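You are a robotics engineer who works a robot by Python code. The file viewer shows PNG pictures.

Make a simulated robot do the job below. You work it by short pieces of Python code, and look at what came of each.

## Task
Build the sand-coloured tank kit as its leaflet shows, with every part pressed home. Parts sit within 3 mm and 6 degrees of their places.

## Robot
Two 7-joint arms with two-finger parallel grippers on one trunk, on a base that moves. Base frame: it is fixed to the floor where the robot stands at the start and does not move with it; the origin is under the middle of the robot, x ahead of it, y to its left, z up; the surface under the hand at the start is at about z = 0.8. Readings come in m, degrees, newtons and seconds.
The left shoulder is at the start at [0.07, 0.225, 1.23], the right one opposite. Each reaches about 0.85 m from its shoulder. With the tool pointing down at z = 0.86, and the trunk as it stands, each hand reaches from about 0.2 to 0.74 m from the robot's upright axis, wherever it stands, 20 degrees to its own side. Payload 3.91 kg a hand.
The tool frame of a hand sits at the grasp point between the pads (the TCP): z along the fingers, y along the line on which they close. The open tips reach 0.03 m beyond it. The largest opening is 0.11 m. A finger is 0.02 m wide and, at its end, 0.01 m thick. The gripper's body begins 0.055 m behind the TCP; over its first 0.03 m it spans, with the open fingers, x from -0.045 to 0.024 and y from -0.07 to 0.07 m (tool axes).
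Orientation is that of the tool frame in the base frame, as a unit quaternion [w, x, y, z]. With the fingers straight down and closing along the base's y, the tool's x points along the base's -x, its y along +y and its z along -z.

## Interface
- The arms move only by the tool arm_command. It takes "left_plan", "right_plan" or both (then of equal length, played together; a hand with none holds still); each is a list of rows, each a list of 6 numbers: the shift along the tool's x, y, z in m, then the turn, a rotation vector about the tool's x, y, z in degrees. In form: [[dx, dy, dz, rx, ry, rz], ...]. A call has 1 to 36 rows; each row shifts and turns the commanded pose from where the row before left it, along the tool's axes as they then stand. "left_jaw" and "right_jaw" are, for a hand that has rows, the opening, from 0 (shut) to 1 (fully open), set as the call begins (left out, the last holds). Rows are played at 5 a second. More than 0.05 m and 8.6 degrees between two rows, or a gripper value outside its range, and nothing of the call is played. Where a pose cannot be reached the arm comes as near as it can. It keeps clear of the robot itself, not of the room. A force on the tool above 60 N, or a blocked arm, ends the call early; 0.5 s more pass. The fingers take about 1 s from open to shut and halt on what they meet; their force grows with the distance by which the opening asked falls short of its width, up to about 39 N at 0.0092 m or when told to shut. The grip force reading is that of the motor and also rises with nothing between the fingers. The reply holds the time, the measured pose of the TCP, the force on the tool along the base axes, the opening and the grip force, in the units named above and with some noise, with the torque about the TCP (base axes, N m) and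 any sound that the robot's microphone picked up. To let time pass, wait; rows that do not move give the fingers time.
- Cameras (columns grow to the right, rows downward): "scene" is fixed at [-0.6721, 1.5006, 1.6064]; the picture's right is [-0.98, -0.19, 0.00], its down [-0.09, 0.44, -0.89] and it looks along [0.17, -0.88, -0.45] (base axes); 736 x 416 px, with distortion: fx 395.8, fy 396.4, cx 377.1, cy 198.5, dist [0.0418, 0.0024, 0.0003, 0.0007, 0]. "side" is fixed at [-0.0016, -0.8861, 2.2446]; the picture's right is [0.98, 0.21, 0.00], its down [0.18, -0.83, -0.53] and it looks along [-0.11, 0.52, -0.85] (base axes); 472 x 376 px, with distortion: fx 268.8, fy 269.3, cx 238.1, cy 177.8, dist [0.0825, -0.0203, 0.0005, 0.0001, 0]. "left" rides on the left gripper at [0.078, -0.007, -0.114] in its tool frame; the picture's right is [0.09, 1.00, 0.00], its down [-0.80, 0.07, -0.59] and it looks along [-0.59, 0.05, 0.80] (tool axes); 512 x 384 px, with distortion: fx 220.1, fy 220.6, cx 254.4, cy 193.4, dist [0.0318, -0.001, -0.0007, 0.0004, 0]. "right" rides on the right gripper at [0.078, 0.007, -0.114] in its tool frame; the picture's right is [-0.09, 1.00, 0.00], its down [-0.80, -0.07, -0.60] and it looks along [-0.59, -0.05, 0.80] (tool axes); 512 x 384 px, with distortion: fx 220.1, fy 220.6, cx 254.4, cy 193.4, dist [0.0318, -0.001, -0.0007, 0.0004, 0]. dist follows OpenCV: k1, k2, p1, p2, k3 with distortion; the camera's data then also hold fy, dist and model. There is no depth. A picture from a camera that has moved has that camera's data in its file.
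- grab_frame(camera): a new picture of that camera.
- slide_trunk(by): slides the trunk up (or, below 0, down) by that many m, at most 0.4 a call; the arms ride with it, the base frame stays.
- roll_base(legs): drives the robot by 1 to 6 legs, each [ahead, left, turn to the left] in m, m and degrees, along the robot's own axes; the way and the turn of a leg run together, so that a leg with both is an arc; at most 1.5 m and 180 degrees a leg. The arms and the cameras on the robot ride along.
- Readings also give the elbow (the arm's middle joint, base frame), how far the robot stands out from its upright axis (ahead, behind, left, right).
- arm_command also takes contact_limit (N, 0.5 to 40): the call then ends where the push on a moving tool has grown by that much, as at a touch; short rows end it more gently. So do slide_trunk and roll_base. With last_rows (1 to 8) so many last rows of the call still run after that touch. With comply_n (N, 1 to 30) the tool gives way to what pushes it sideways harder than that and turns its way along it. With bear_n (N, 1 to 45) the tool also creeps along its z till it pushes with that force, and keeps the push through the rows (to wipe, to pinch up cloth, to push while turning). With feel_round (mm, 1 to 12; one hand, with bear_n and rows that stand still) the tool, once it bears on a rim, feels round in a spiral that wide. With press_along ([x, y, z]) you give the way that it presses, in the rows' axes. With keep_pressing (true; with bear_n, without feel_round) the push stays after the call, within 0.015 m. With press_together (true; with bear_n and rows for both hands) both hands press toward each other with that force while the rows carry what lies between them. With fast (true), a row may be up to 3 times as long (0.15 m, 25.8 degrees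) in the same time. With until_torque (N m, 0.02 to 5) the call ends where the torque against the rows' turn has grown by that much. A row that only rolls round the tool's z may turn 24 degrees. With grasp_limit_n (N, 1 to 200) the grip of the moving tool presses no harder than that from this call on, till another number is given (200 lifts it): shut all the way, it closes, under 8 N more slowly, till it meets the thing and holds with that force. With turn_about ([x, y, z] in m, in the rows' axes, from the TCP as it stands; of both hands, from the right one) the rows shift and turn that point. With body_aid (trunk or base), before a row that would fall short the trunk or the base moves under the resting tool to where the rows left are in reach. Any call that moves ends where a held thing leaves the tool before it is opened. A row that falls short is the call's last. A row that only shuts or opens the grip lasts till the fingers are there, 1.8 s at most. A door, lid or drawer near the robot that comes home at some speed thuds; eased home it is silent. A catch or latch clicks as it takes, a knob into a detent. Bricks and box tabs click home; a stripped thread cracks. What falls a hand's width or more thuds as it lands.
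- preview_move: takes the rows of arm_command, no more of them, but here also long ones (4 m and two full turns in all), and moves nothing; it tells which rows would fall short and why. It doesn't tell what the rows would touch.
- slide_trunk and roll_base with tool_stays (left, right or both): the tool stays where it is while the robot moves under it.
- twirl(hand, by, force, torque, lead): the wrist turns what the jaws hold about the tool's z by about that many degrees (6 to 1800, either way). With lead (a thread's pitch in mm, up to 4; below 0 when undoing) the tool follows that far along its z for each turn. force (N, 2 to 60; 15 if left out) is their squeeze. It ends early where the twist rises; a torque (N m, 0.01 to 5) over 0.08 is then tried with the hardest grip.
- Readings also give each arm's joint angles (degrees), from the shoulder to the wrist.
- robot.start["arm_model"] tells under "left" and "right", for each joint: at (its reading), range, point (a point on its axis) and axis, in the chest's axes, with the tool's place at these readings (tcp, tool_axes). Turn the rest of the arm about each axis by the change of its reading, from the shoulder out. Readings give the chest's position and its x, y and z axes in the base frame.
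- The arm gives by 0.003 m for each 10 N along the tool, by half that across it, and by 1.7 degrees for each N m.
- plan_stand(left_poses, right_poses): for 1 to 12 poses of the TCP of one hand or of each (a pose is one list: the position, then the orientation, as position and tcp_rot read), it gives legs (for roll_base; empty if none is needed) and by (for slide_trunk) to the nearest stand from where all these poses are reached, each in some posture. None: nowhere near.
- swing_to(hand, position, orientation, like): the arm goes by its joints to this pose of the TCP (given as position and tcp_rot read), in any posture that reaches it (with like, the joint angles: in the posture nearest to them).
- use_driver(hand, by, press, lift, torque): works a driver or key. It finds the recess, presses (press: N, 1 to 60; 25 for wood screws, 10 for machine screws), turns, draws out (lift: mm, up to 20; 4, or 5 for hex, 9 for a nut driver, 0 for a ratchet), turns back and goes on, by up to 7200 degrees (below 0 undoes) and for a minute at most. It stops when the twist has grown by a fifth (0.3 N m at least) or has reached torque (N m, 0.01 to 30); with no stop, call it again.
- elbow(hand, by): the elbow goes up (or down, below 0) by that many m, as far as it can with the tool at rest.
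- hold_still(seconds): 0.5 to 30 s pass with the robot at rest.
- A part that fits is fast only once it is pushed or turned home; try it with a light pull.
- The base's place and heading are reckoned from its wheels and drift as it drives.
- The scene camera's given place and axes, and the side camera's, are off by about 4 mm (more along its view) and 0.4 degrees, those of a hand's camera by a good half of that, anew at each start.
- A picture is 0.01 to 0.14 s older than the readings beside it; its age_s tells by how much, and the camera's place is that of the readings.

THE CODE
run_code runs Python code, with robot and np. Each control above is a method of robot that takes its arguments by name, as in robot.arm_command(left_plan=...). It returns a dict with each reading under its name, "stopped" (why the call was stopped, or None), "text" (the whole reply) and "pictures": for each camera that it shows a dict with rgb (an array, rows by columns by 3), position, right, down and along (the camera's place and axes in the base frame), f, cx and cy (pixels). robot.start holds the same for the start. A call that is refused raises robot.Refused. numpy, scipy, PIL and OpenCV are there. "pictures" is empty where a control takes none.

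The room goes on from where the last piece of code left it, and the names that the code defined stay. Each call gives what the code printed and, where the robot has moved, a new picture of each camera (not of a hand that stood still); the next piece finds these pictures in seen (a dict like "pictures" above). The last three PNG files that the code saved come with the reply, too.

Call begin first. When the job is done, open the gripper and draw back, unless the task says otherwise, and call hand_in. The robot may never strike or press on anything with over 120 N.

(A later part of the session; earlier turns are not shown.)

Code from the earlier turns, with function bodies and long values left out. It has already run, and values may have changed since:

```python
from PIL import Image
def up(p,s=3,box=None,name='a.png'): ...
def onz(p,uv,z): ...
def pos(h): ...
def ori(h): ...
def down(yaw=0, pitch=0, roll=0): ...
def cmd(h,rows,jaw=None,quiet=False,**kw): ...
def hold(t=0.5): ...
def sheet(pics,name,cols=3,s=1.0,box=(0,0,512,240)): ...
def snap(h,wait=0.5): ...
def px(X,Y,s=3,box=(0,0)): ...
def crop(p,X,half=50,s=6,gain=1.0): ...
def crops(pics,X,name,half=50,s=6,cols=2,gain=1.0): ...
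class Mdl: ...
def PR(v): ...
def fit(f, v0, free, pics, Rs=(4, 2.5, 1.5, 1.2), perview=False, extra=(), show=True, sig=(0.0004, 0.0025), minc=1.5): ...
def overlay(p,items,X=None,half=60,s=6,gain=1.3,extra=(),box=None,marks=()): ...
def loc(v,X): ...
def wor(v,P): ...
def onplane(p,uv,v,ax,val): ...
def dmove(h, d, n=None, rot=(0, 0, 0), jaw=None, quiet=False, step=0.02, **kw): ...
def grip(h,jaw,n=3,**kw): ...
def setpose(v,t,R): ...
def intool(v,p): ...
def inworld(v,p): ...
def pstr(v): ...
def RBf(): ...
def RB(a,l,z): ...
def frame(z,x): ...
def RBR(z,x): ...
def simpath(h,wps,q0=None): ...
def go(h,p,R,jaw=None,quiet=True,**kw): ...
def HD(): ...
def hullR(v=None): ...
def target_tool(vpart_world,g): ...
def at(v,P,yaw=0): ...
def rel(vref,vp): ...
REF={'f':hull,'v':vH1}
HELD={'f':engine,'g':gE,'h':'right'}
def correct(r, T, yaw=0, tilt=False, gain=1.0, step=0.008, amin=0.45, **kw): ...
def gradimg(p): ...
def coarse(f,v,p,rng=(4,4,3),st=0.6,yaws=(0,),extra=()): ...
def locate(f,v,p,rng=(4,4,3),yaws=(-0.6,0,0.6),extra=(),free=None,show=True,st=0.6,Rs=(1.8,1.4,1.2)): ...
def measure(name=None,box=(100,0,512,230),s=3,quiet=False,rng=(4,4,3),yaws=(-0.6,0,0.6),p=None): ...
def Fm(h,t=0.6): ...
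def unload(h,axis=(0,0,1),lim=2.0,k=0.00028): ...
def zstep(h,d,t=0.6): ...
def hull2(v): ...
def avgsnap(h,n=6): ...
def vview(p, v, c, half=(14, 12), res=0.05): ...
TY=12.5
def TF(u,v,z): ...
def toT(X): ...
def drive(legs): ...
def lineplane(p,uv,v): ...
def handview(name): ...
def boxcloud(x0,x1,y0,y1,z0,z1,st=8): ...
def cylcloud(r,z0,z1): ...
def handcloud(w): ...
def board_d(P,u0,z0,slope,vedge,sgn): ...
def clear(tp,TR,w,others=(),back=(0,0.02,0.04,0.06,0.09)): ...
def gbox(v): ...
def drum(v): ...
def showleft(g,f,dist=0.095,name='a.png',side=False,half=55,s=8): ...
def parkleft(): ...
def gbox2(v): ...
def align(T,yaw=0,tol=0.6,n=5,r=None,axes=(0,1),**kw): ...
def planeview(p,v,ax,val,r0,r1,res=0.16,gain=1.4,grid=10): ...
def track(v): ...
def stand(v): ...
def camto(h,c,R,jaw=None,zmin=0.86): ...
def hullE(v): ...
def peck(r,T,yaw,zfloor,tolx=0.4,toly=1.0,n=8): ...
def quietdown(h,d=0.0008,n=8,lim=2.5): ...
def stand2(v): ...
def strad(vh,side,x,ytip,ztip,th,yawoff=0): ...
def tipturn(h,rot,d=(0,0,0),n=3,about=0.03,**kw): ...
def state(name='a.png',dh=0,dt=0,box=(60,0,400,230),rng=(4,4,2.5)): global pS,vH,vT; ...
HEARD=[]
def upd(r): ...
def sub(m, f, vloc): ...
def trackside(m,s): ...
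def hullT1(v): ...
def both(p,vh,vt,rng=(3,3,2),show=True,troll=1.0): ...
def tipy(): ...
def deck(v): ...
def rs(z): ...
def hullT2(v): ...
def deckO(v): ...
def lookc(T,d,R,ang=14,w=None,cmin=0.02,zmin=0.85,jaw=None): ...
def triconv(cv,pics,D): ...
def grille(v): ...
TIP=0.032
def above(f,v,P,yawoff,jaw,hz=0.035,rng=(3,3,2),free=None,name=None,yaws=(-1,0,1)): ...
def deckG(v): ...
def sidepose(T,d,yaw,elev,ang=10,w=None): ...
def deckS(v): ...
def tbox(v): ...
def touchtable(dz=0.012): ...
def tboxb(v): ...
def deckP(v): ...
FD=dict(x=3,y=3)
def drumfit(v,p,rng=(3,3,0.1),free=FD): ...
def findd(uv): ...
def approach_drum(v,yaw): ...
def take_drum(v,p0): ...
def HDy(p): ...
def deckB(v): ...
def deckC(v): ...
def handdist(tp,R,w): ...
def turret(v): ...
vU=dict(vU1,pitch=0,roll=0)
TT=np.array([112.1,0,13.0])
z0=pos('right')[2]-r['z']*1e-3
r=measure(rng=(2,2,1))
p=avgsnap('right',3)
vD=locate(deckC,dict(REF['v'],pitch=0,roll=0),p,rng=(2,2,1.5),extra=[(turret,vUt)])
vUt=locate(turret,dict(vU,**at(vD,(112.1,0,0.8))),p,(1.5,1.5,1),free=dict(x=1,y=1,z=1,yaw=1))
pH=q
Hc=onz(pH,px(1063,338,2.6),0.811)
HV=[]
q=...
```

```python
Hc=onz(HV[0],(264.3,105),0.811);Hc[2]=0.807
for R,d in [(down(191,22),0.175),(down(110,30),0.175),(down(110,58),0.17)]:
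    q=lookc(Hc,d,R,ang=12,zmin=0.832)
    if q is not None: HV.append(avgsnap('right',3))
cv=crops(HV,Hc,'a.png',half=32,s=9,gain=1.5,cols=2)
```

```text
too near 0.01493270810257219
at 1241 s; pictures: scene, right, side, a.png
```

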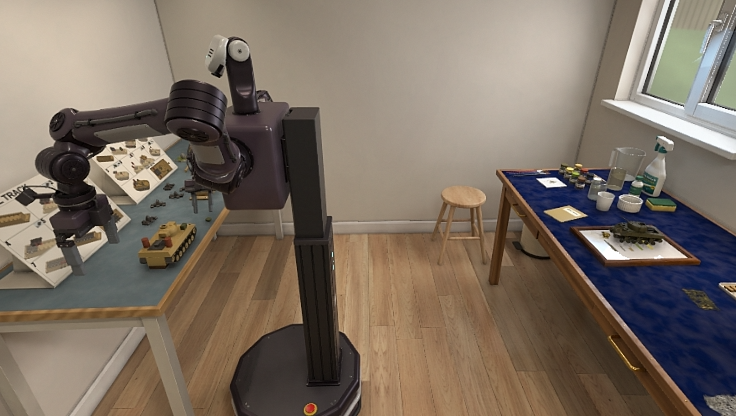

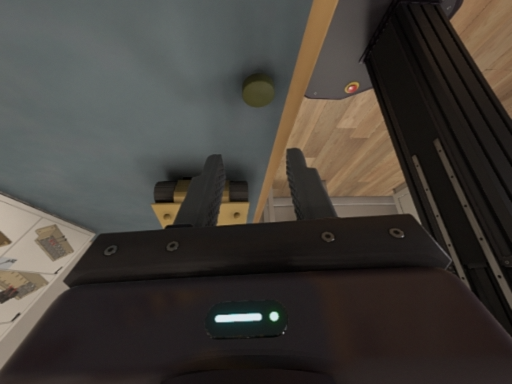

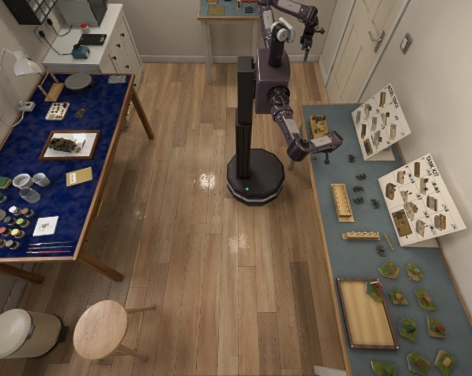

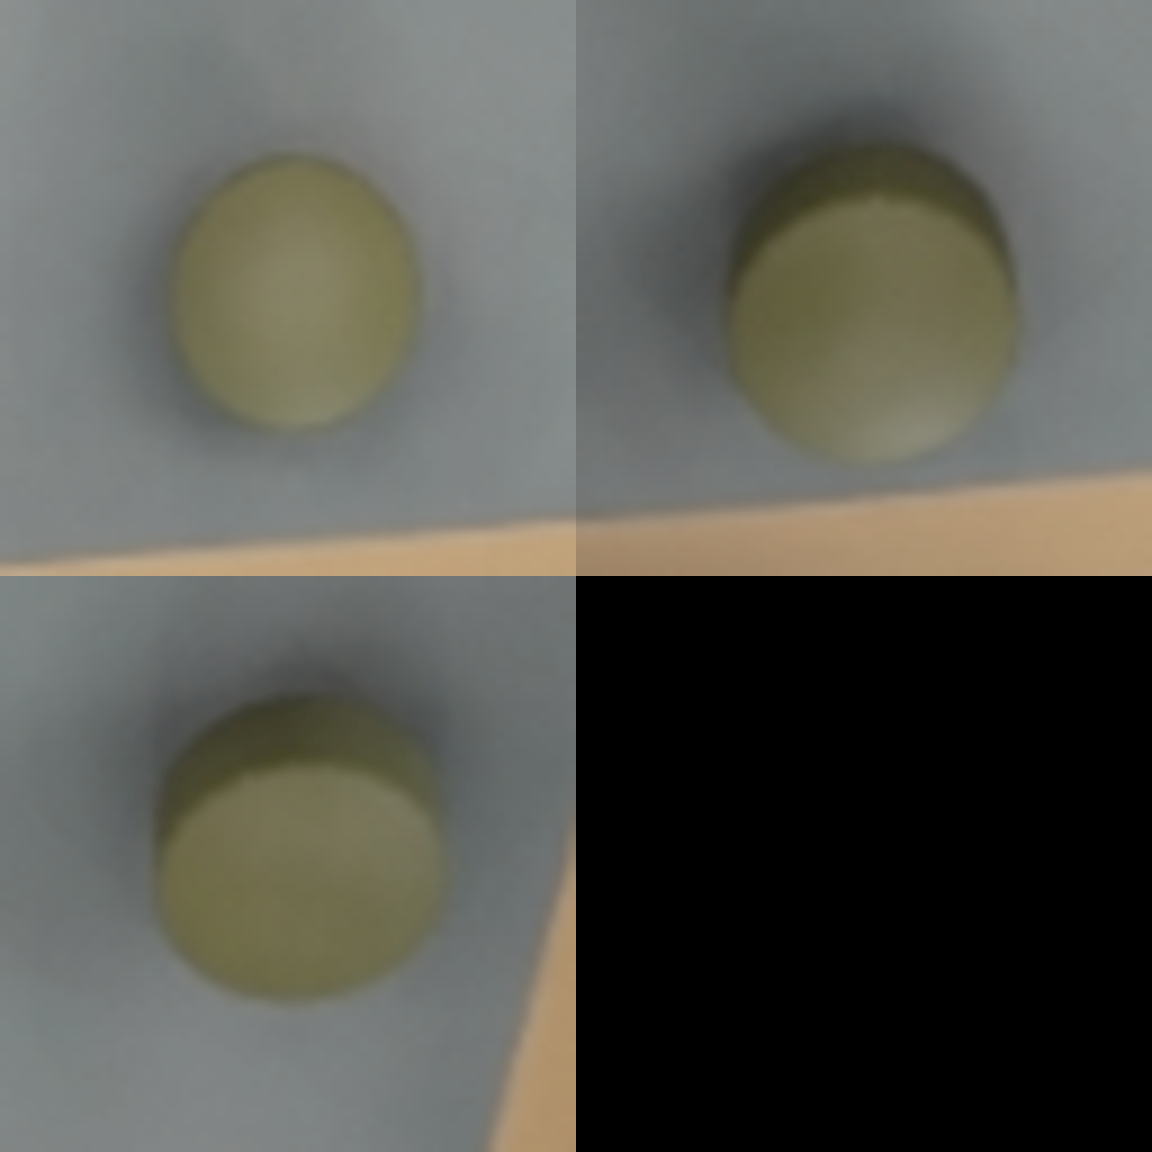

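```python
def hatch(v):
    m=Mdl();r=v['r'];m.circ((0,0,v['zt']),r,2,28);m.circ((0,0,v['zb']),r,2,28);m.cyl((0,0,v['zb']),(0,0,v['zt']),r,3)
    for a in(0.97,0.87,0.707,0.49,0.24):
        b=np.sqrt(1-a*a);m.block(-a*(r-.15),a*(r-.15),-b*(r-.15),b*(r-.15),v['zb']+0.05,v['zt']-0.05)
    return m
vT=dict(x=Hc[0]*1e3,y=Hc[1]*1e3,z=801,yaw=-79,pitch=0,roll=0,r=11,zb=4,zt=10.5)
vT,csH=fit(hatch,vT,dict(x=2,y=2,r=1,zb=2,zt=2),HV,Rs=(3,2,1.5,1.2),perview=True,sig=(6e-4,2.5e-3))
ims=[overlay(p,[(hatch,vT)],X=Hc,half=32,s=9,gain=1.5) for p in csH]
R=down(191);c=wor(vT,(0,0,0))
go('right',pos('right')+[0,0,0.03],down(150))
go('right',c+[0,0,TIP+0.05],R,jaw=0.33);go('right',c+[0,0,TIP+0.022],R)
p=snap('right');vT=locate(hatch,vT,p,(3,3,0.1),(0,),free=FD);c=wor(vT,(0,0,0))
go('right',c+[0,0,TIP+0.006],R,contact_limit=4)
p0,zt=touchtable(0.011)
dz=zt*1e3-vT['z'];print('dz',dz)
vT0=locate(hatch,dict(vT,z=zt*1e3),p0,(2,2,0.1),(0,),free=FD)
v_,_=fit(hatch,vT0,dict(x=2,y=2,r=0.1,zb=1,zt=1),[p0],Rs=(1.8,1.3));print('tcp in part',loc(vT0,p0['tp']))
ims.append(overlay(p0,[(hatch,vT0)],X=wor(vT0,(0,0,7)),half=32,s=9,gain=1.5))
sheet(ims,'a.png',cols=2)
```

```text
n 147 med px 0.17 x=254.99(0.42) y=235.95(0.39) r=11.29(0.06) zb=3.05(0.74) zt=10.20(0.71)
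n 50 med px 0.23 x=254.31(0.07) y=235.59(0.08)
right p=[0.2544 0.2359 0.8289] z=[-0.     0.002 -1.   ] yaw=191.1 F=[-1.8, -0.6, 2.9] M=[-0.07, 0.02, 0.0] w=0.0362 gf=0.2 | stopped in row 8 (right hand): the force on the tool changed by as much as was asked; the commanded pose now lies on the row's line, as far along as the tool got
touch [0.2549 0.2362 0.8289] 2.27
dz -4.100000000000023
n 50 med px 0.27 x=253.01(0.08) y=236.93(0.08)
n 50 med px 0.14 x=253.28(0.36) y=236.75(0.09) r=11.38(0.07) zb=3.13(0.67) zt=10.87(0.60)
tcp in part [ 1.0772  1.7178 32.    ]
at 1251 s; pictures: scene, right, side, a.png
```

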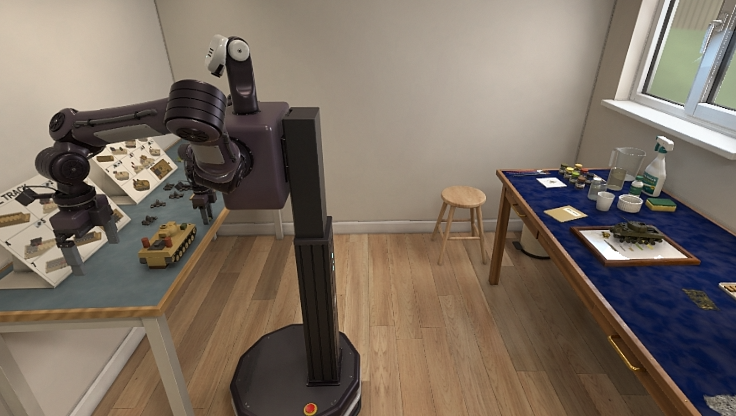

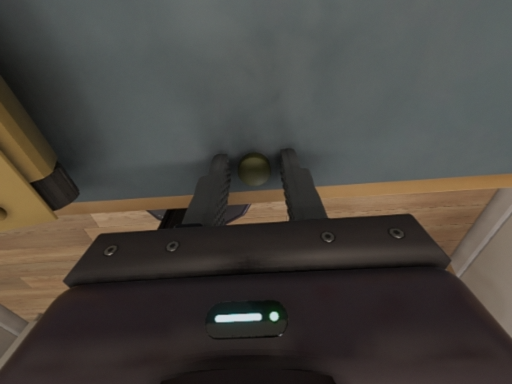

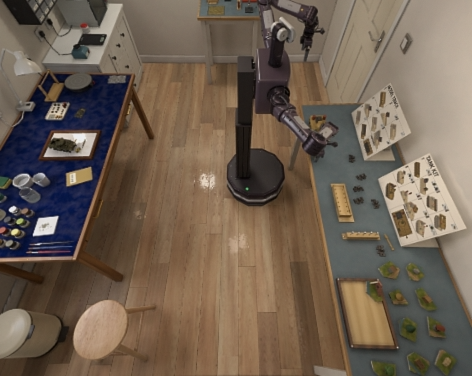

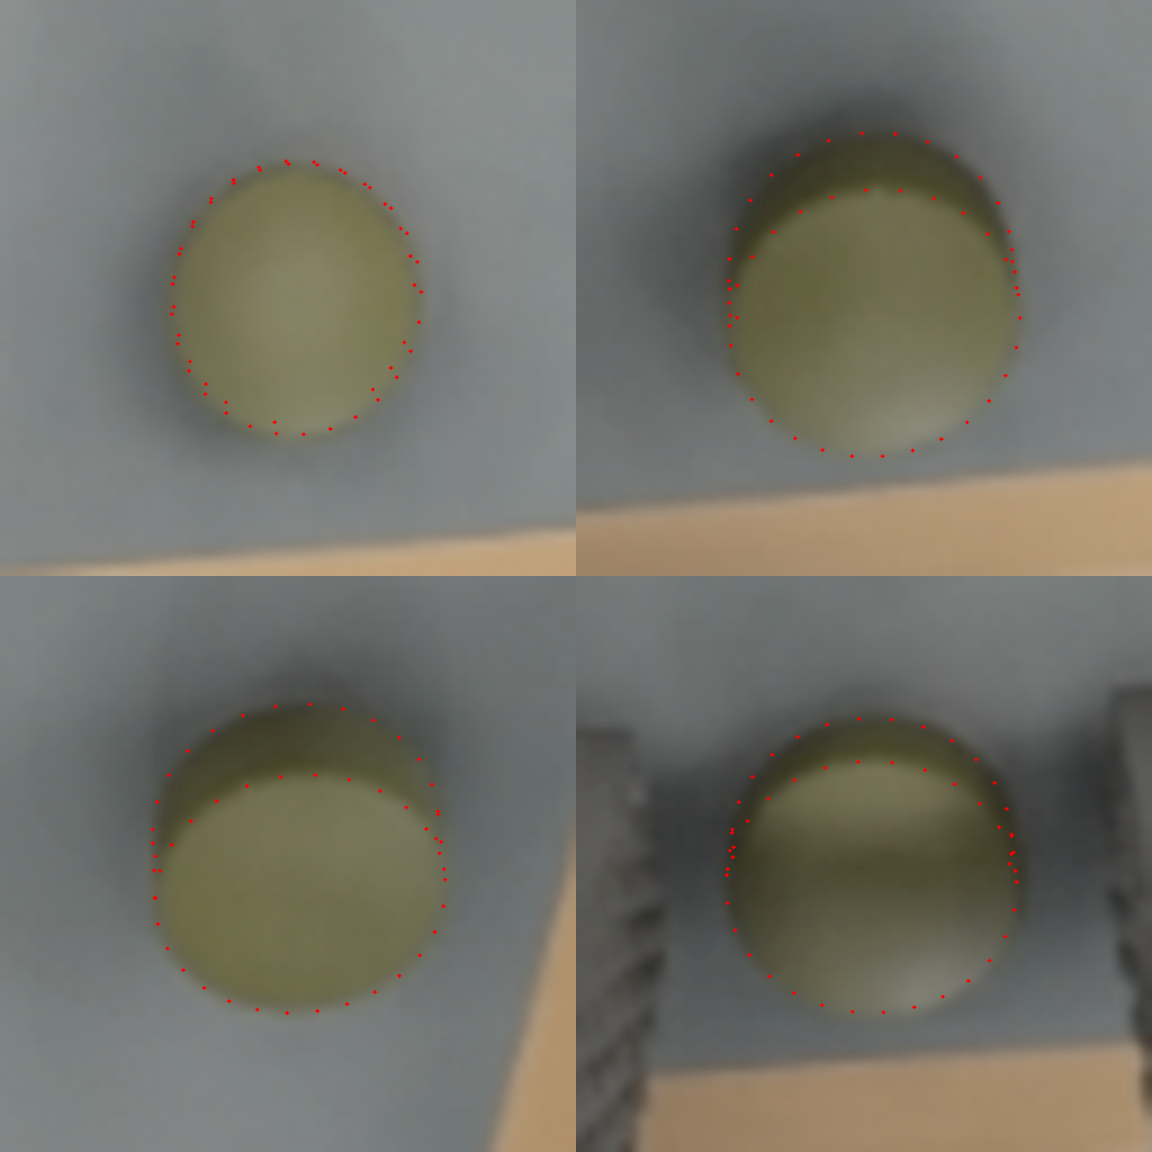

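```python
def hatchE(v):
    m=hatch(v);m.seg((-45,-v['de'],0),(45,-v['de'],0),30,0.02);return m
ve=dict(vT0,yaw=TY-90,zb=5,zt=12)
e0=onplane(p0,px(576+300-576,1060-576,9,crop(p0,wor(vT0,(0,0,7)),32,9)[1]),ve,2,0);print(e0);ve['de']=-e0[1]
def shifted(p,d):
    q=dict(p);q['position']=p['position']+d;q['tp']=p['tp']+d;return q
vs=[]
ve,_=fit(hatchE,ve,dict(x=2,y=2,de=2,yaw=1,r=0.3),[p0],Rs=(2.5,1.5,1.2))
v=dict(ve,z=ve['z']+1.5,x=ve['x']+1,y=ve['y']-0.5)
for it in range(2):
    v,cs=fit(hatchE,v,dict(x=2,y=2,z=2,de=2,yaw=1,r=0.5,zb=3,zt=3),[p0]+HV,Rs=(4,3,2,1.5,1.2),perview=True,sig=(1.2e-3,2e-3))
ve=locate(hatchE,dict(v,z=zt*1e3,x=vT0['x'],y=vT0['y']),p0,(3,3,0.1),(0,),free=dict(x=3,y=3,yaw=0.5))
v_,_=fit(hatchE,ve,dict(x=2,y=2,z=2,yaw=0.5),[p0],Rs=(1.5,1.2))
print('tcp in part',loc(ve,p0['tp']))
sheet([overlay(p,[(hatchE,v)],X=wor(v,(0,-4,7)),half=40,s=7,gain=1.5) for p in cs],'a.png',cols=2)
```

```text
[ -2.2385 -23.263    0.    ]
n 63 med px 0.18 x=254.02(0.08) y=236.79(0.08) de=24.34(0.12) yaw=-78.86(0.44) r=11.40(0.06)
n 299 med px 0.11 x=254.92(0.70) y=236.25(0.59) z=798.04(1.20) de=24.61(0.21) yaw=-79.20(0.09) r=11.29(0.09) zb=5.61(0.31) zt=12.85(0.29)
n 299 med px 0.11 x=254.88(0.70) y=236.26(0.59) z=797.90(1.20) de=24.64(0.21) yaw=-79.20(0.09) r=11.30(0.09) zb=5.64(0.31) zt=12.88(0.29)
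n 63 med px 0.20 x=254.42(0.06) y=236.85(0.07) yaw=-79.17(0.37)
n 63 med px 0.14 x=254.83(0.24) y=236.83(0.07) z=797.59(0.41) yaw=-79.19(0.34)
tcp in part [ 0.7243  0.353  32.    ]
at 1251 s; pictures: a.png
```

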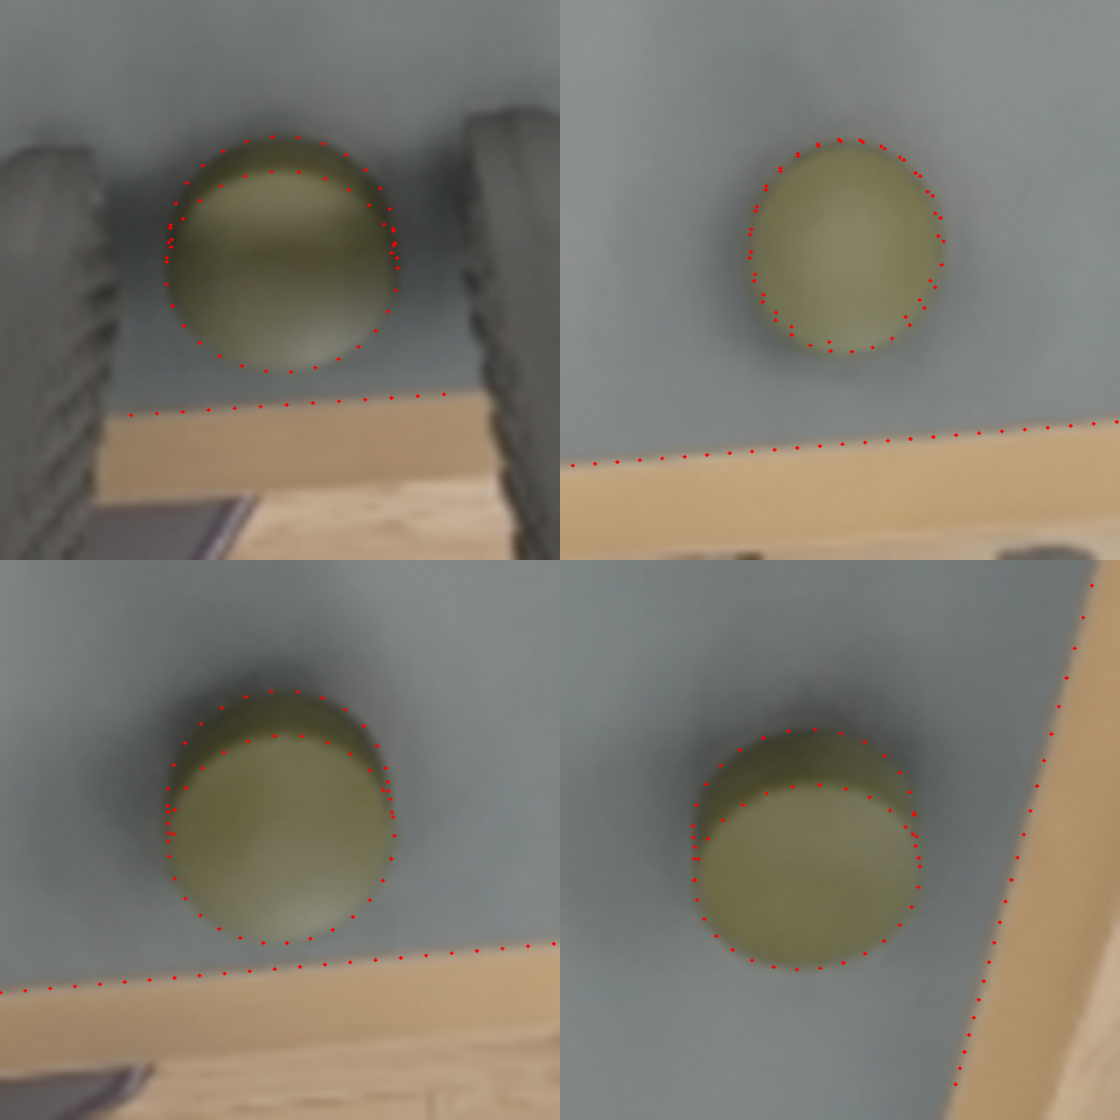

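```python
vT=dict(ve,r=11.35,zb=5.7,zt=13.0)
d=wor(vT,(0,0,0))-p0['tp'];d[2]=0.0066
dmove('right',d,4,quiet=True)
p1=snap('right');v1,_=fit(hatchE,vT,dict(x=2,y=2,yaw=0.5),[p1],Rs=(2.5,1.5,1.2));print('tcp in part',loc(v1,p1['tp']))
grip('right',0.0,3,grasp_limit_n=18)
p1=avgsnap('right',4);v1,_=fit(hatchE,v1,dict(x=2,y=2,yaw=0.5),[p1],Rs=(2.5,1.5,1.2));gT=intool(dict(v1,yaw=HDy(p1)),p1);print(pstr(gT),Fm('right'))
dmove('right',[0,0,0.03],5,quiet=True)
p2=avgsnap('right',4);v2,_=fit(hatch,inworld(gT,p2),dict(x=1,y=1,z=0.2),[p2],Rs=(1.5,1.2));gT=intool(v2,p2);print(pstr(gT))
Image.fromarray(overlay(p2,[(hatch,v2)],X=wor(v2,(0,0,7)),half=40,s=8,gain=1.5)).save('b.png')
go('right',pos('right')+[0,0,0.13],ori('right'))
UZ=1.1
def tankU(v):
    m=deckC(v);t=turret(vU);o=np.array([112.1,0,UZ])
    for lo,hi in t.occ:
        lo=np.array(lo)+o;hi=np.array(hi)+o;m.block(lo[0],hi[0],lo[1],hi[1],lo[2],hi[2])
    xm=112.1+vU['xm'];wm=vU['wm'];zm=vU['zm']+UZ;zb=vU['zmb']+UZ
    for s in(-1,1):
        m.seg((139,s*wm,zm),(xm,s*wm,zm),6);m.seg((xm,s*wm,zm),(xm,s*wm,zb),4);m.seg((140,s*wm,zb),(xm,s*wm,zb),4)
        m.seg((112.1+vU['xb'],s*vU['wb'],vU['zb']+UZ),(112.1+vU['xb2'],s*vU['wb2'],vU['zb2']+UZ),6)
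    m.seg((xm,-wm,zm),(xm,wm,zm),8);m.seg((112.1+vU['xb'],-vU['wb'],vU['zb']+UZ),(112.1+vU['xb'],vU['wb'],vU['zb']+UZ),8)
    if not v.get('hatch'):
        for r_ in(vU['ri'],vU['ro']): m.circ((112.1+vU['rx'],vU['ry'],vU['rz']+UZ),r_,n=16)
    else:
        m.circ((112.1+vU['rx'],vU['ry'],vU['rz']+UZ+7.3),11.35,n=18);m.block(106.05-8,106.05+8,-1,15,30,44)
    for s in(-1,1): m.circ((33.9,s*36.05,28.8),10.1,n=16)
    return m
RG=np.array([112.1+vU['rx'],vU['ry'],vU['rz']+UZ]);print(RG)
tp,TR=target_tool(at(vD,RG+[0,-16,14]),gT)
go('right',tp+[0,0,0.03],TR);go('right',tp,TR)
HELD.update(f=hatch,g=gT,h='right');REF.update(f=tankU,v=vD,z=867.0)
pA=avgsnap('right',4);r=measure('a.png',box=(60,0,460,230),rng=(3,3,2),p=pA)
vx=locate(turret,dict(vU,**at(REF['v'],(112.1,0,UZ))),pA,(1,1,0.7),(0,),extra=[(hatch,inworld(gT,pA))],free=dict(x=1,y=1,z=1,yaw=1));print('turret on deck',pstr(rel(REF['v'],vx)))
```

```text
n 63 med px 0.37 x=253.73(0.07) y=235.64(0.08) yaw=-79.00(0.47)
tcp in part [ 0.2369  1.5501 40.4   ]
right p=[0.2558 0.2365 0.8362] z=[ 0.003 -0.006 -1.   ] yaw=191.0 F=[0.0, -1.4, 2.3] M=[-0.02, -0.02, 0.0] w=0.0218 gf=15.4
n 36 med px 0.13 x=254.16(0.07) y=236.43(0.12) yaw=-79.28(0.31)
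x=-1.52 y=-0.37 z=39.30 yaw=90.00 pitch=-0.21 roll=-180.00 [ 0.25 -0.49  1.73]
n 27 med px 0.16 x=251.75(0.13) y=236.91(0.11) z=826.41(0.19)
x=-1.54 y=-0.22 z=39.30 yaw=90.00 pitch=-0.21 roll=-180.00
[106.0522   6.9487  37.7262]
n 203 med px 0.16 x=245.33(0.07) y=559.82(0.04) z=868.45(0.12) yaw=-79.11(0.04) pitch=-0.14(0.05) roll=-0.31(0.08)
  part in ref: x=106.70 y=-8.26 z=49.34 yaw=-0.23 pitch=-0.25 roll=0.45 F [0.0, 0.7, -1.0]
n 93 med px 0.16 x=266.48(0.09) y=449.73(0.05) z=869.57(0.24) yaw=-78.46(0.11)
turret on deck x=112.10 y=-0.03 z=0.85 yaw=0.65 pitch=-0.00 roll=0.00
at 1263 s; pictures: scene, right, side, b.png, a.png
```

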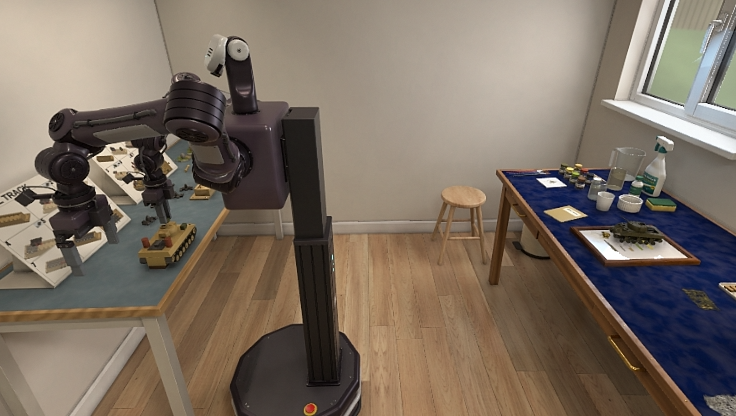

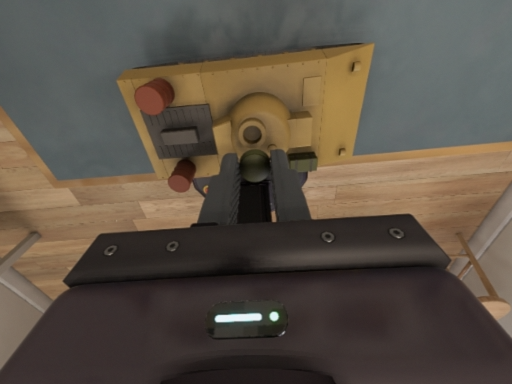

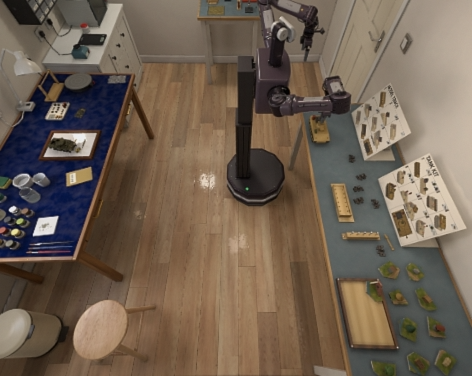

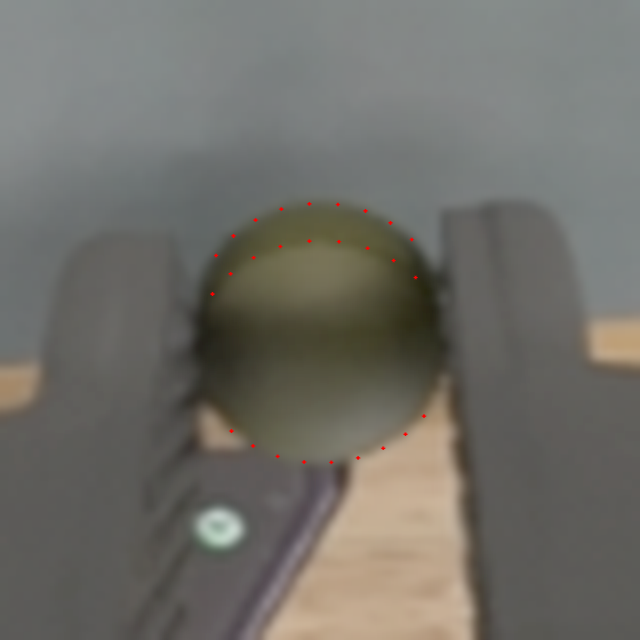

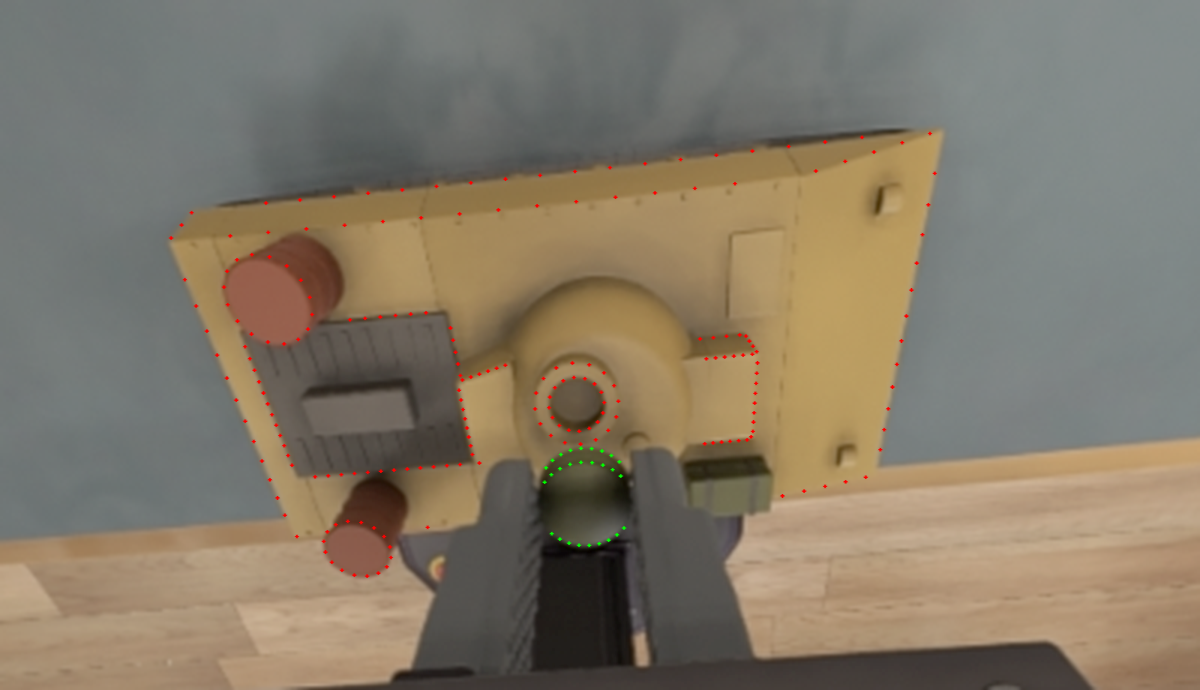

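```python
TT=RG+[0,0,3.5]
def fine(TT,tol=0.45,n=6,r=None,rng=(2,2,1)):
    for i in range(n):
        if r is None: r=measure(quiet=True,rng=rng)
        if np.hypot(r['x']-TT[0],r['y']-TT[1])<tol and abs(r['z']-TT[2])<2: return r
        correct(r,TT,0,gain=0.65 if np.hypot(r['x']-TT[0],r['y']-TT[1])<2 else 0.95);r=None
    return measure(quiet=True,rng=rng)
correct(r,TT+[0,0,2],0);r=measure(rng=(3,3,1.5))
r=fine(TT,r=r)
z0=pos('right')[2]-(r['z']-RG[2])*1e-3
dmove('right',[0,0,-0.013],13,contact_limit=3.5)
print('plug end vs ring top',(pos('right')[2]-z0)*1e3,Fm('right'))
r=measure('a.png',box=(60,0,460,230),rng=(2,2,1));print(np.array([r['x'],r['y'],r['z']])-RG)
```

```text
n 169 med px 0.18 x=247.25(0.09) y=560.53(0.05) z=867.01(0.14) yaw=-79.17(0.04) pitch=-0.19(0.06) roll=-0.10(0.10)
  part in ref: x=107.21 y=7.88 z=43.55 yaw=-0.24 pitch=-0.19 roll=0.34 F [0.1, 0.5, -0.4]
  part in ref: x=106.07 y=6.78 z=41.97 yaw=-0.20 pitch=-0.27 roll=0.41 F [0.4, 0.2, 0.7]
right p=[0.2746 0.458  0.9385] z=[ 0.007 -0.009 -1.   ] yaw=190.7 F=[-0.6, -0.7, 2.0] M=[-0.02, 0.0, 0.03] w=0.0218 gf=15.3 | stopped in row 13 (right hand): the force on the tool changed by as much as was asked; the commanded pose now lies on the row's line, as far along as the tool got
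plug end vs ring top -6.356923042567186 [-0.13 -0.12  1.27]
n 159 med px 0.16 x=246.55(0.09) y=560.16(0.06) z=867.84(0.15) yaw=-79.27(0.04) pitch=-0.12(0.07) roll=-0.08(0.10)
  part in ref: x=105.82 y=7.06 z=31.14 yaw=-0.22 pitch=-0.22 roll=0.24 F [0.2, -0.1, 1.1]
[-0.235   0.1152 -6.5855]
at 1270 s; pictures: scene, right, side, a.png
```

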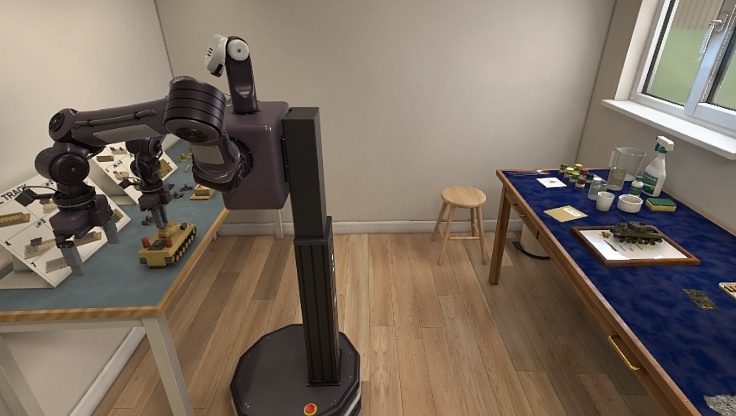

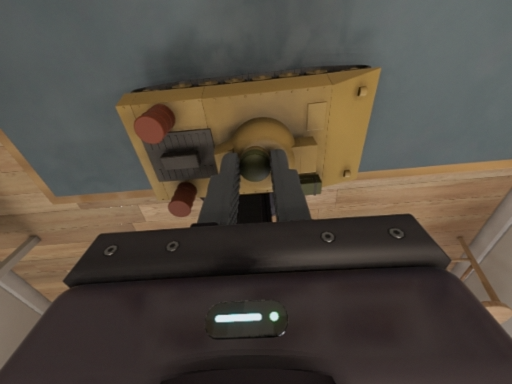

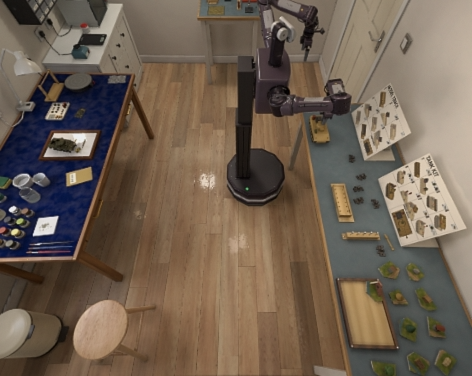

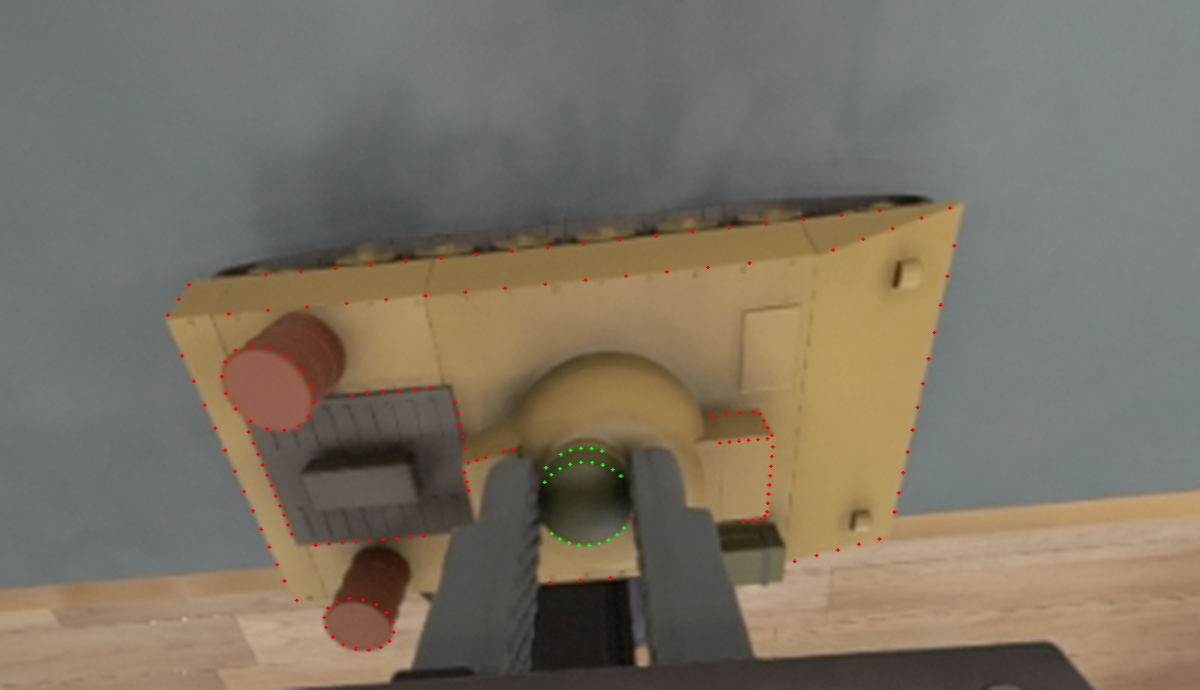

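```python
nH=len(HEARD)
for i in range(4):
    f=zstep('right',0.001)
    if f[2]>7 or len(HEARD)>nH: break
r=measure(rng=(2,2,1));print(np.array([r['x'],r['y'],r['z']])-RG)
unload('right',lim=1.2)
grip('right',0.28,3)
dmove('right',[0,0,0.025],5,quiet=True)
vD=dict(REF['v'],pitch=0,roll=0,hatch=1)
grip('right',0.0,3)
go('right',wor(vD,RG+[0,0,9+32+6]),down(191))
dmove('right',[0,0,-0.010],7,contact_limit=3);za=pos('right')[2]
cmd('right',[[0,0,0,0,0,0]]*6,bear_n=20);print('sank',(za-pos('right')[2])*1e3,loc(vD,pos('right'))-RG)
dmove('right',[0,0,0.05],8,quiet=True)
p=snap('right');vD=locate(tankU,vD,p,rng=(2,2,1.5));print(pstr(vD));vD.update(pitch=0,roll=0)
Image.fromarray(overlay(p,[(tankU,vD)],box=(60,0,460,230),s=3)).save('a.png')
```

```text
[0.2746 0.458  0.9384] [ 0.18 -0.1   3.92] [0.01, 0.0, 0.0] []
[0.2753 0.4582 0.9383] [-1.37  0.25  4.02] [-0.02, 0.09, 0.0] []
[0.2752 0.458  0.9382] [-0.48  1.14  6.32] [0.06, 0.04, -0.04] []
[0.2753 0.4579 0.9382] [-0.58  1.05  8.42] [-0.02, 0.02, 0.01] []
n 160 med px 0.15 x=246.71(0.08) y=560.48(0.05) z=867.85(0.14) yaw=-79.17(0.04) pitch=-0.02(0.06) roll=-0.03(0.10)
  part in ref: x=106.22 y=7.36 z=31.02 yaw=-0.17 pitch=-0.08 roll=0.24 F [-0.5, 1.2, 8.3]
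[ 0.1725  0.4145 -6.7032]
unloaded [-0.23 -0.55  0.01] [0.2743 0.458  0.9395]
   >> heard: snap
right p=[0.2743 0.458  0.9396] z=[ 0.001 -0.01  -1.   ] yaw=190.7 F=[0.3, 0.3, -0.6] M=[0.01, 0.02, 0.02] w=0.0309 gf=0.0 | heard: snap
right p=[0.2751 0.4584 0.964 ] z=[ 0.001 -0.008 -1.   ] yaw=190.7 F=[-0.6, -0.5, -0.5] M=[0.0, 0.05, 0.02] w=0.0000 gf=30.4
right p=[0.2746 0.4581 0.9468] z=[ 0.  0. -1.] yaw=191.0 F=[0.0, -0.2, -0.4] M=[-0.02, 0.0, -0.02] w=0.0000 gf=30.3 | stopped in row 6 (right hand): the force on the tool changed by as much as was asked; the commanded pose now lies on the row's line, as far along as the tool got
right p=[0.2745 0.4582 0.9465] z=[ 0.004 -0.002 -1.   ] yaw=191.1 F=[-0.1, -3.7, 19.2] M=[-0.12, 0.01, 0.0] w=0.0000 gf=30.1
sank 0.29999999999996696 [-0.3683  1.1232 40.9264]
n 199 med px 0.19 x=246.54(0.09) y=561.31(0.05) z=867.09(0.15) yaw=-79.08(0.05) pitch=-0.19(0.06) roll=-0.10(0.10)
x=246.54 y=561.31 z=867.09 yaw=-79.08 pitch=-0.19 roll=-0.10
at 1291 s; pictures: scene, right, side, a.png
```

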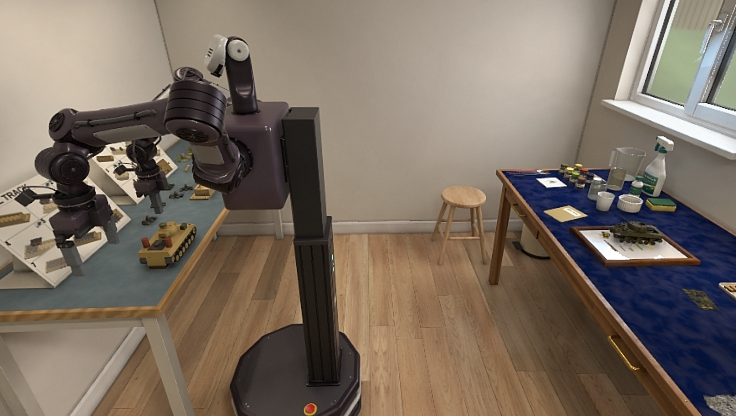

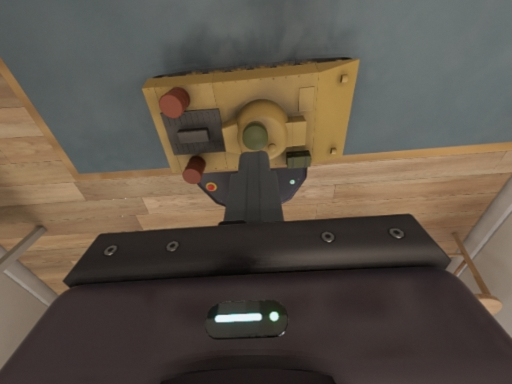

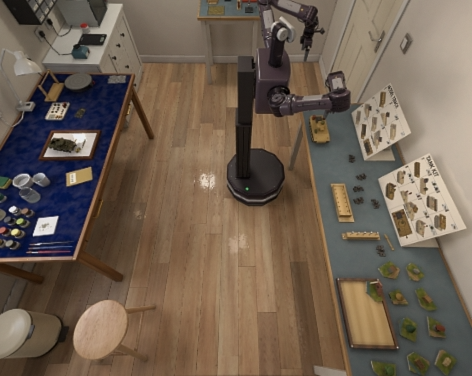

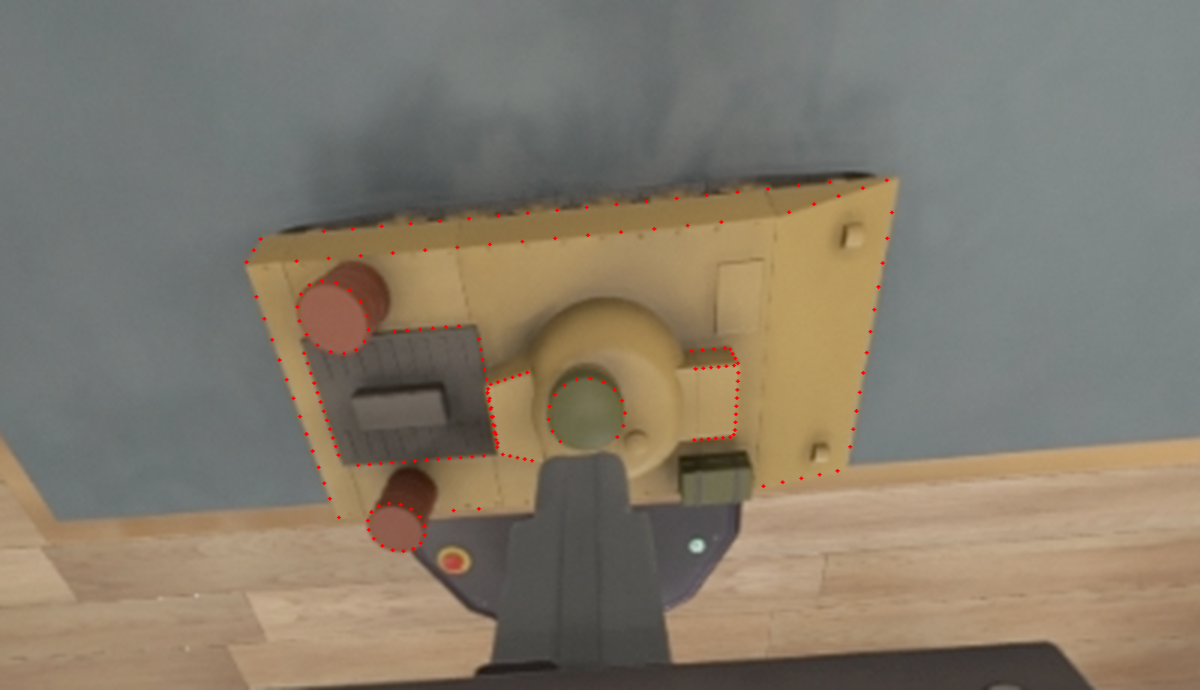

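```python
def pulltest(P,jaw,lift=0.0013,fn=10):
    R=down(vD['yaw']+270)
    go('right',wor(vD,[P[0],P[1],60+32]),R,jaw=jaw)
    p=snap('right');v=locate(tankU,vD,p,rng=(2,2,1.5),show=False);v.update(pitch=0,roll=0)
    go('right',wor(v,[P[0],P[1],P[2]+32+14]),R)
    p=snap('right');v=locate(tankU,v,p,rng=(2,2,1.5),show=False);print('tcp',loc(v,p['tp']))
    d=wor(v,[P[0],P[1],P[2]+32])-p['tp'];dmove('right',d,8,contact_limit=3,quiet=True)
    p=snap('right');v=locate(tankU,v,p,rng=(2,2,1.5),show=False);print('tcp',loc(v,p['tp']))
    return p,v
p,v=pulltest((150.9,-42,6),0.30)
up(p,3,(110,0,510,230),'a.png')
```

```text
tcp [151.7084 -43.8803  51.5768]
tcp [150.0681 -41.9087  37.1274]
at 1296 s; pictures: scene, right, side, a.png
```

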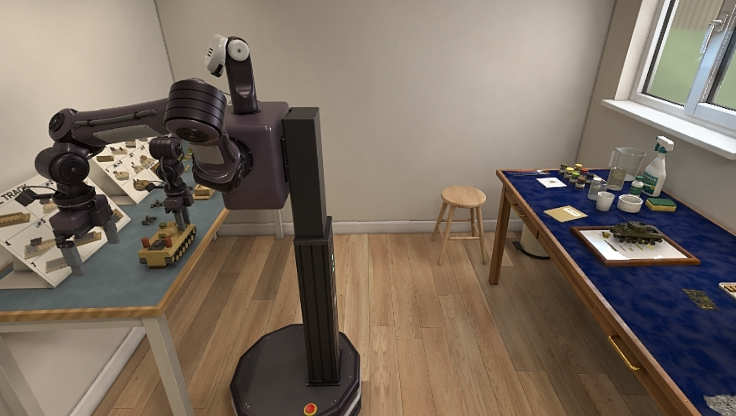

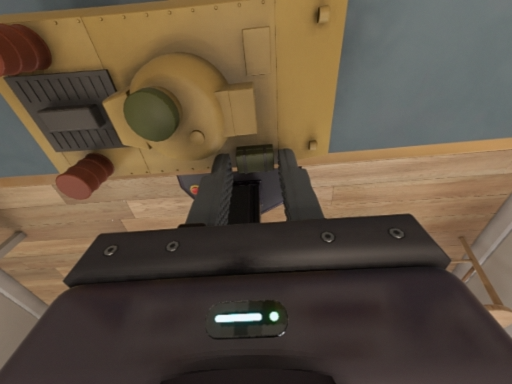

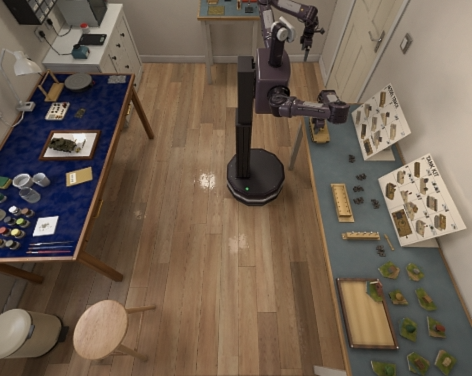

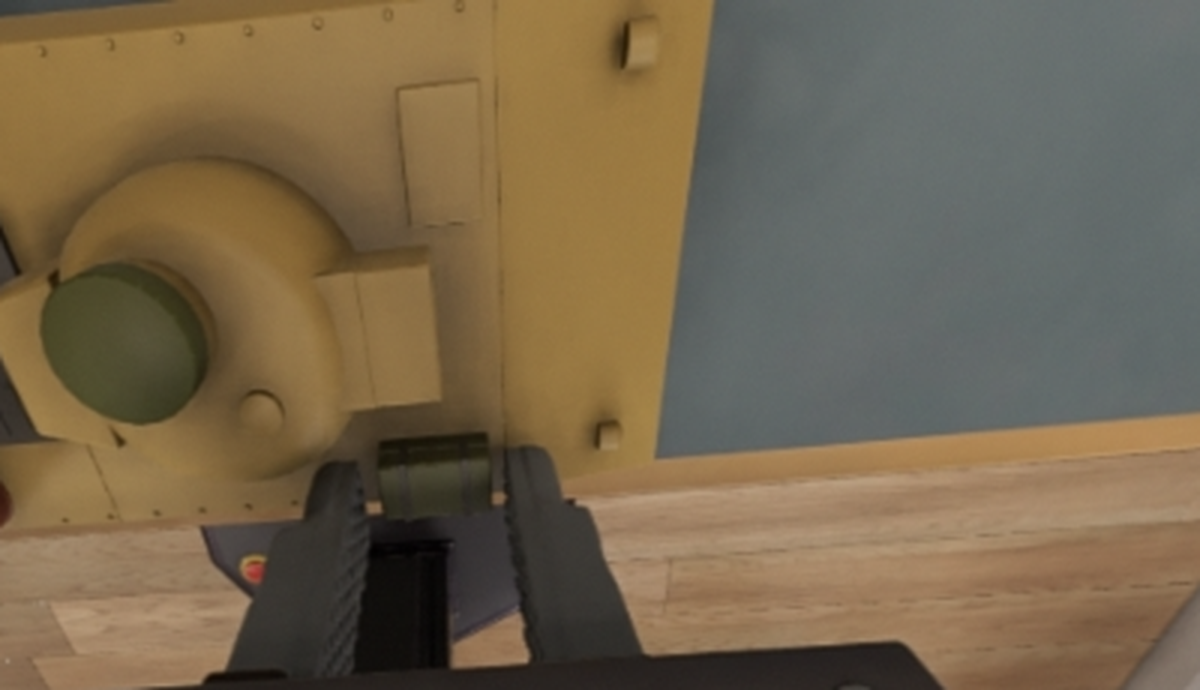

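```python
dmove('right',PR(v)[1]@np.array([0.0006,0,0]),2,quiet=True)
grip('right',0.0,3,grasp_limit_n=10)
print(Fm('right',1.0))
p=snap('right');va=locate(tankU,v,p,rng=(2,2,1.5),show=False);print('tcp',loc(va,p['tp']),pstr(va))
for i in range(2):
    zstep('right',-0.0008,1.0)
    p=snap('right');va=locate(tankU,v,p,rng=(2,2,1.5),show=False);print('tcp',loc(va,p['tp']),pstr(va))
grip('right',0.30,4)
hold(1.0)
print(HEARD[-3:])
```

```text
right p=[0.2353 0.405  0.9041] z=[ 0.004  0.    -1.   ] yaw=190.8 F=[0.3, 0.1, 0.9] M=[0.03, 0.0, 0.02] w=0.0260 gf=6.5
[ 0.01 -0.05  1.38]
tcp [150.6876 -41.1335  37.8024] x=247.21 y=560.65 z=866.33 yaw=-79.22 pitch=0.14 roll=-0.48
[0.2344 0.4055 0.9052] [-0.13  0.   -0.03] [-0.01, -0.02, 0.0] []
tcp [150.732  -41.2271  38.2989] x=246.22 y=561.32 z=866.92 yaw=-79.20 pitch=0.14 roll=-0.48
[0.2358 0.4046 0.9058] [-0.07 -0.11  0.2 ] [0.01, -0.03, 0.01] []
tcp [150.7069 -41.5361  38.9226] x=247.36 y=560.55 z=867.13 yaw=-78.99 pitch=0.22 roll=-0.46
right p=[0.2359 0.4044 0.9061] z=[ 0.002  0.004 -1.   ] yaw=190.8 F=[-0.3, -0.8, 0.3] M=[-0.02, -0.03, -0.01] w=0.0329 gf=0.1
[(1122.7, 'heard: snap'), (1209.9, 'heard: snap'), (1281.0, 'heard: snap')]
at 1306 s; pictures: scene, side
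```

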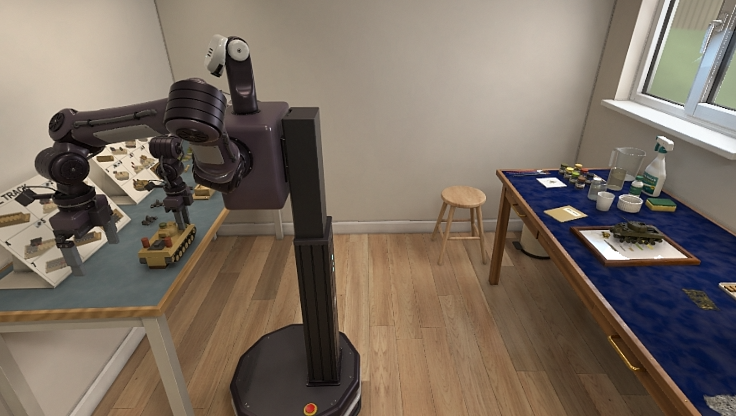

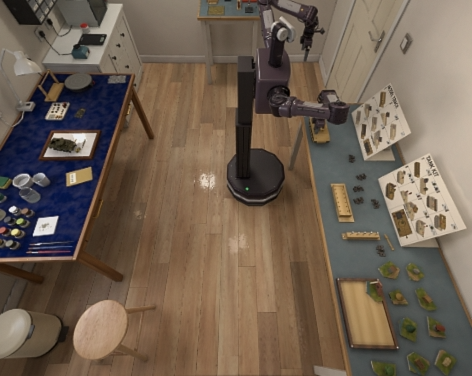

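```python
dmove('right',[0,0,0.06],8,quiet=True)
vD=dict(va,pitch=0,roll=0)
p,v=pulltest((40,0,5),0.35)
dmove('right',wor(v,(40,0,37))-p['tp'],2,quiet=True)
grip('right',0.0,3,grasp_limit_n=10)
print(Fm('right',1.0))
p=snap('right');va=locate(tankU,v,p,rng=(2,2,1.5),show=False);print('tcp',loc(va,p['tp']),pstr(va))
for i in range(2):
    zstep('right',-0.0008,1.0)
    p=snap('right');va=locate(tankU,v,p,rng=(2,2,1.5),show=False);print('tcp',loc(va,p['tp']),pstr(va))
up(p,3,(110,0,510,230),'a.png')
```

```text
tcp [43.0087 -0.9532 51.972 ]
tcp [40.6883  0.6192 37.5222]
right p=[0.2531 0.5235 0.9034] z=[ 0.004 -0.004 -1.   ] yaw=190.8 F=[0.3, -0.9, 0.1] M=[0.01, 0.04, 0.0] w=0.0316 gf=6.7
[ 0.16 -0.05 -0.24]
tcp [40.1658 -0.5055 36.4358] x=245.69 y=562.79 z=866.76 yaw=-78.82 pitch=-0.29 roll=-0.25
[0.2544 0.5218 0.9046] [ 0.04  0.11 -0.3 ] [0.03, -0.01, 0.01] []
tcp [40.1544 -0.3702 37.2251] x=247.04 y=561.09 z=867.18 yaw=-79.14 pitch=-0.28 roll=-0.31
[0.2536 0.5222 0.9048] [-0.05  0.17 -0.14] [-0.01, -0.02, 0.0] []
tcp [40.1276 -0.119  38.5293] x=246.12 y=561.40 z=866.04 yaw=-79.06 pitch=-0.32 roll=-0.04
at 1322 s; pictures: scene, right, side, a.png
```

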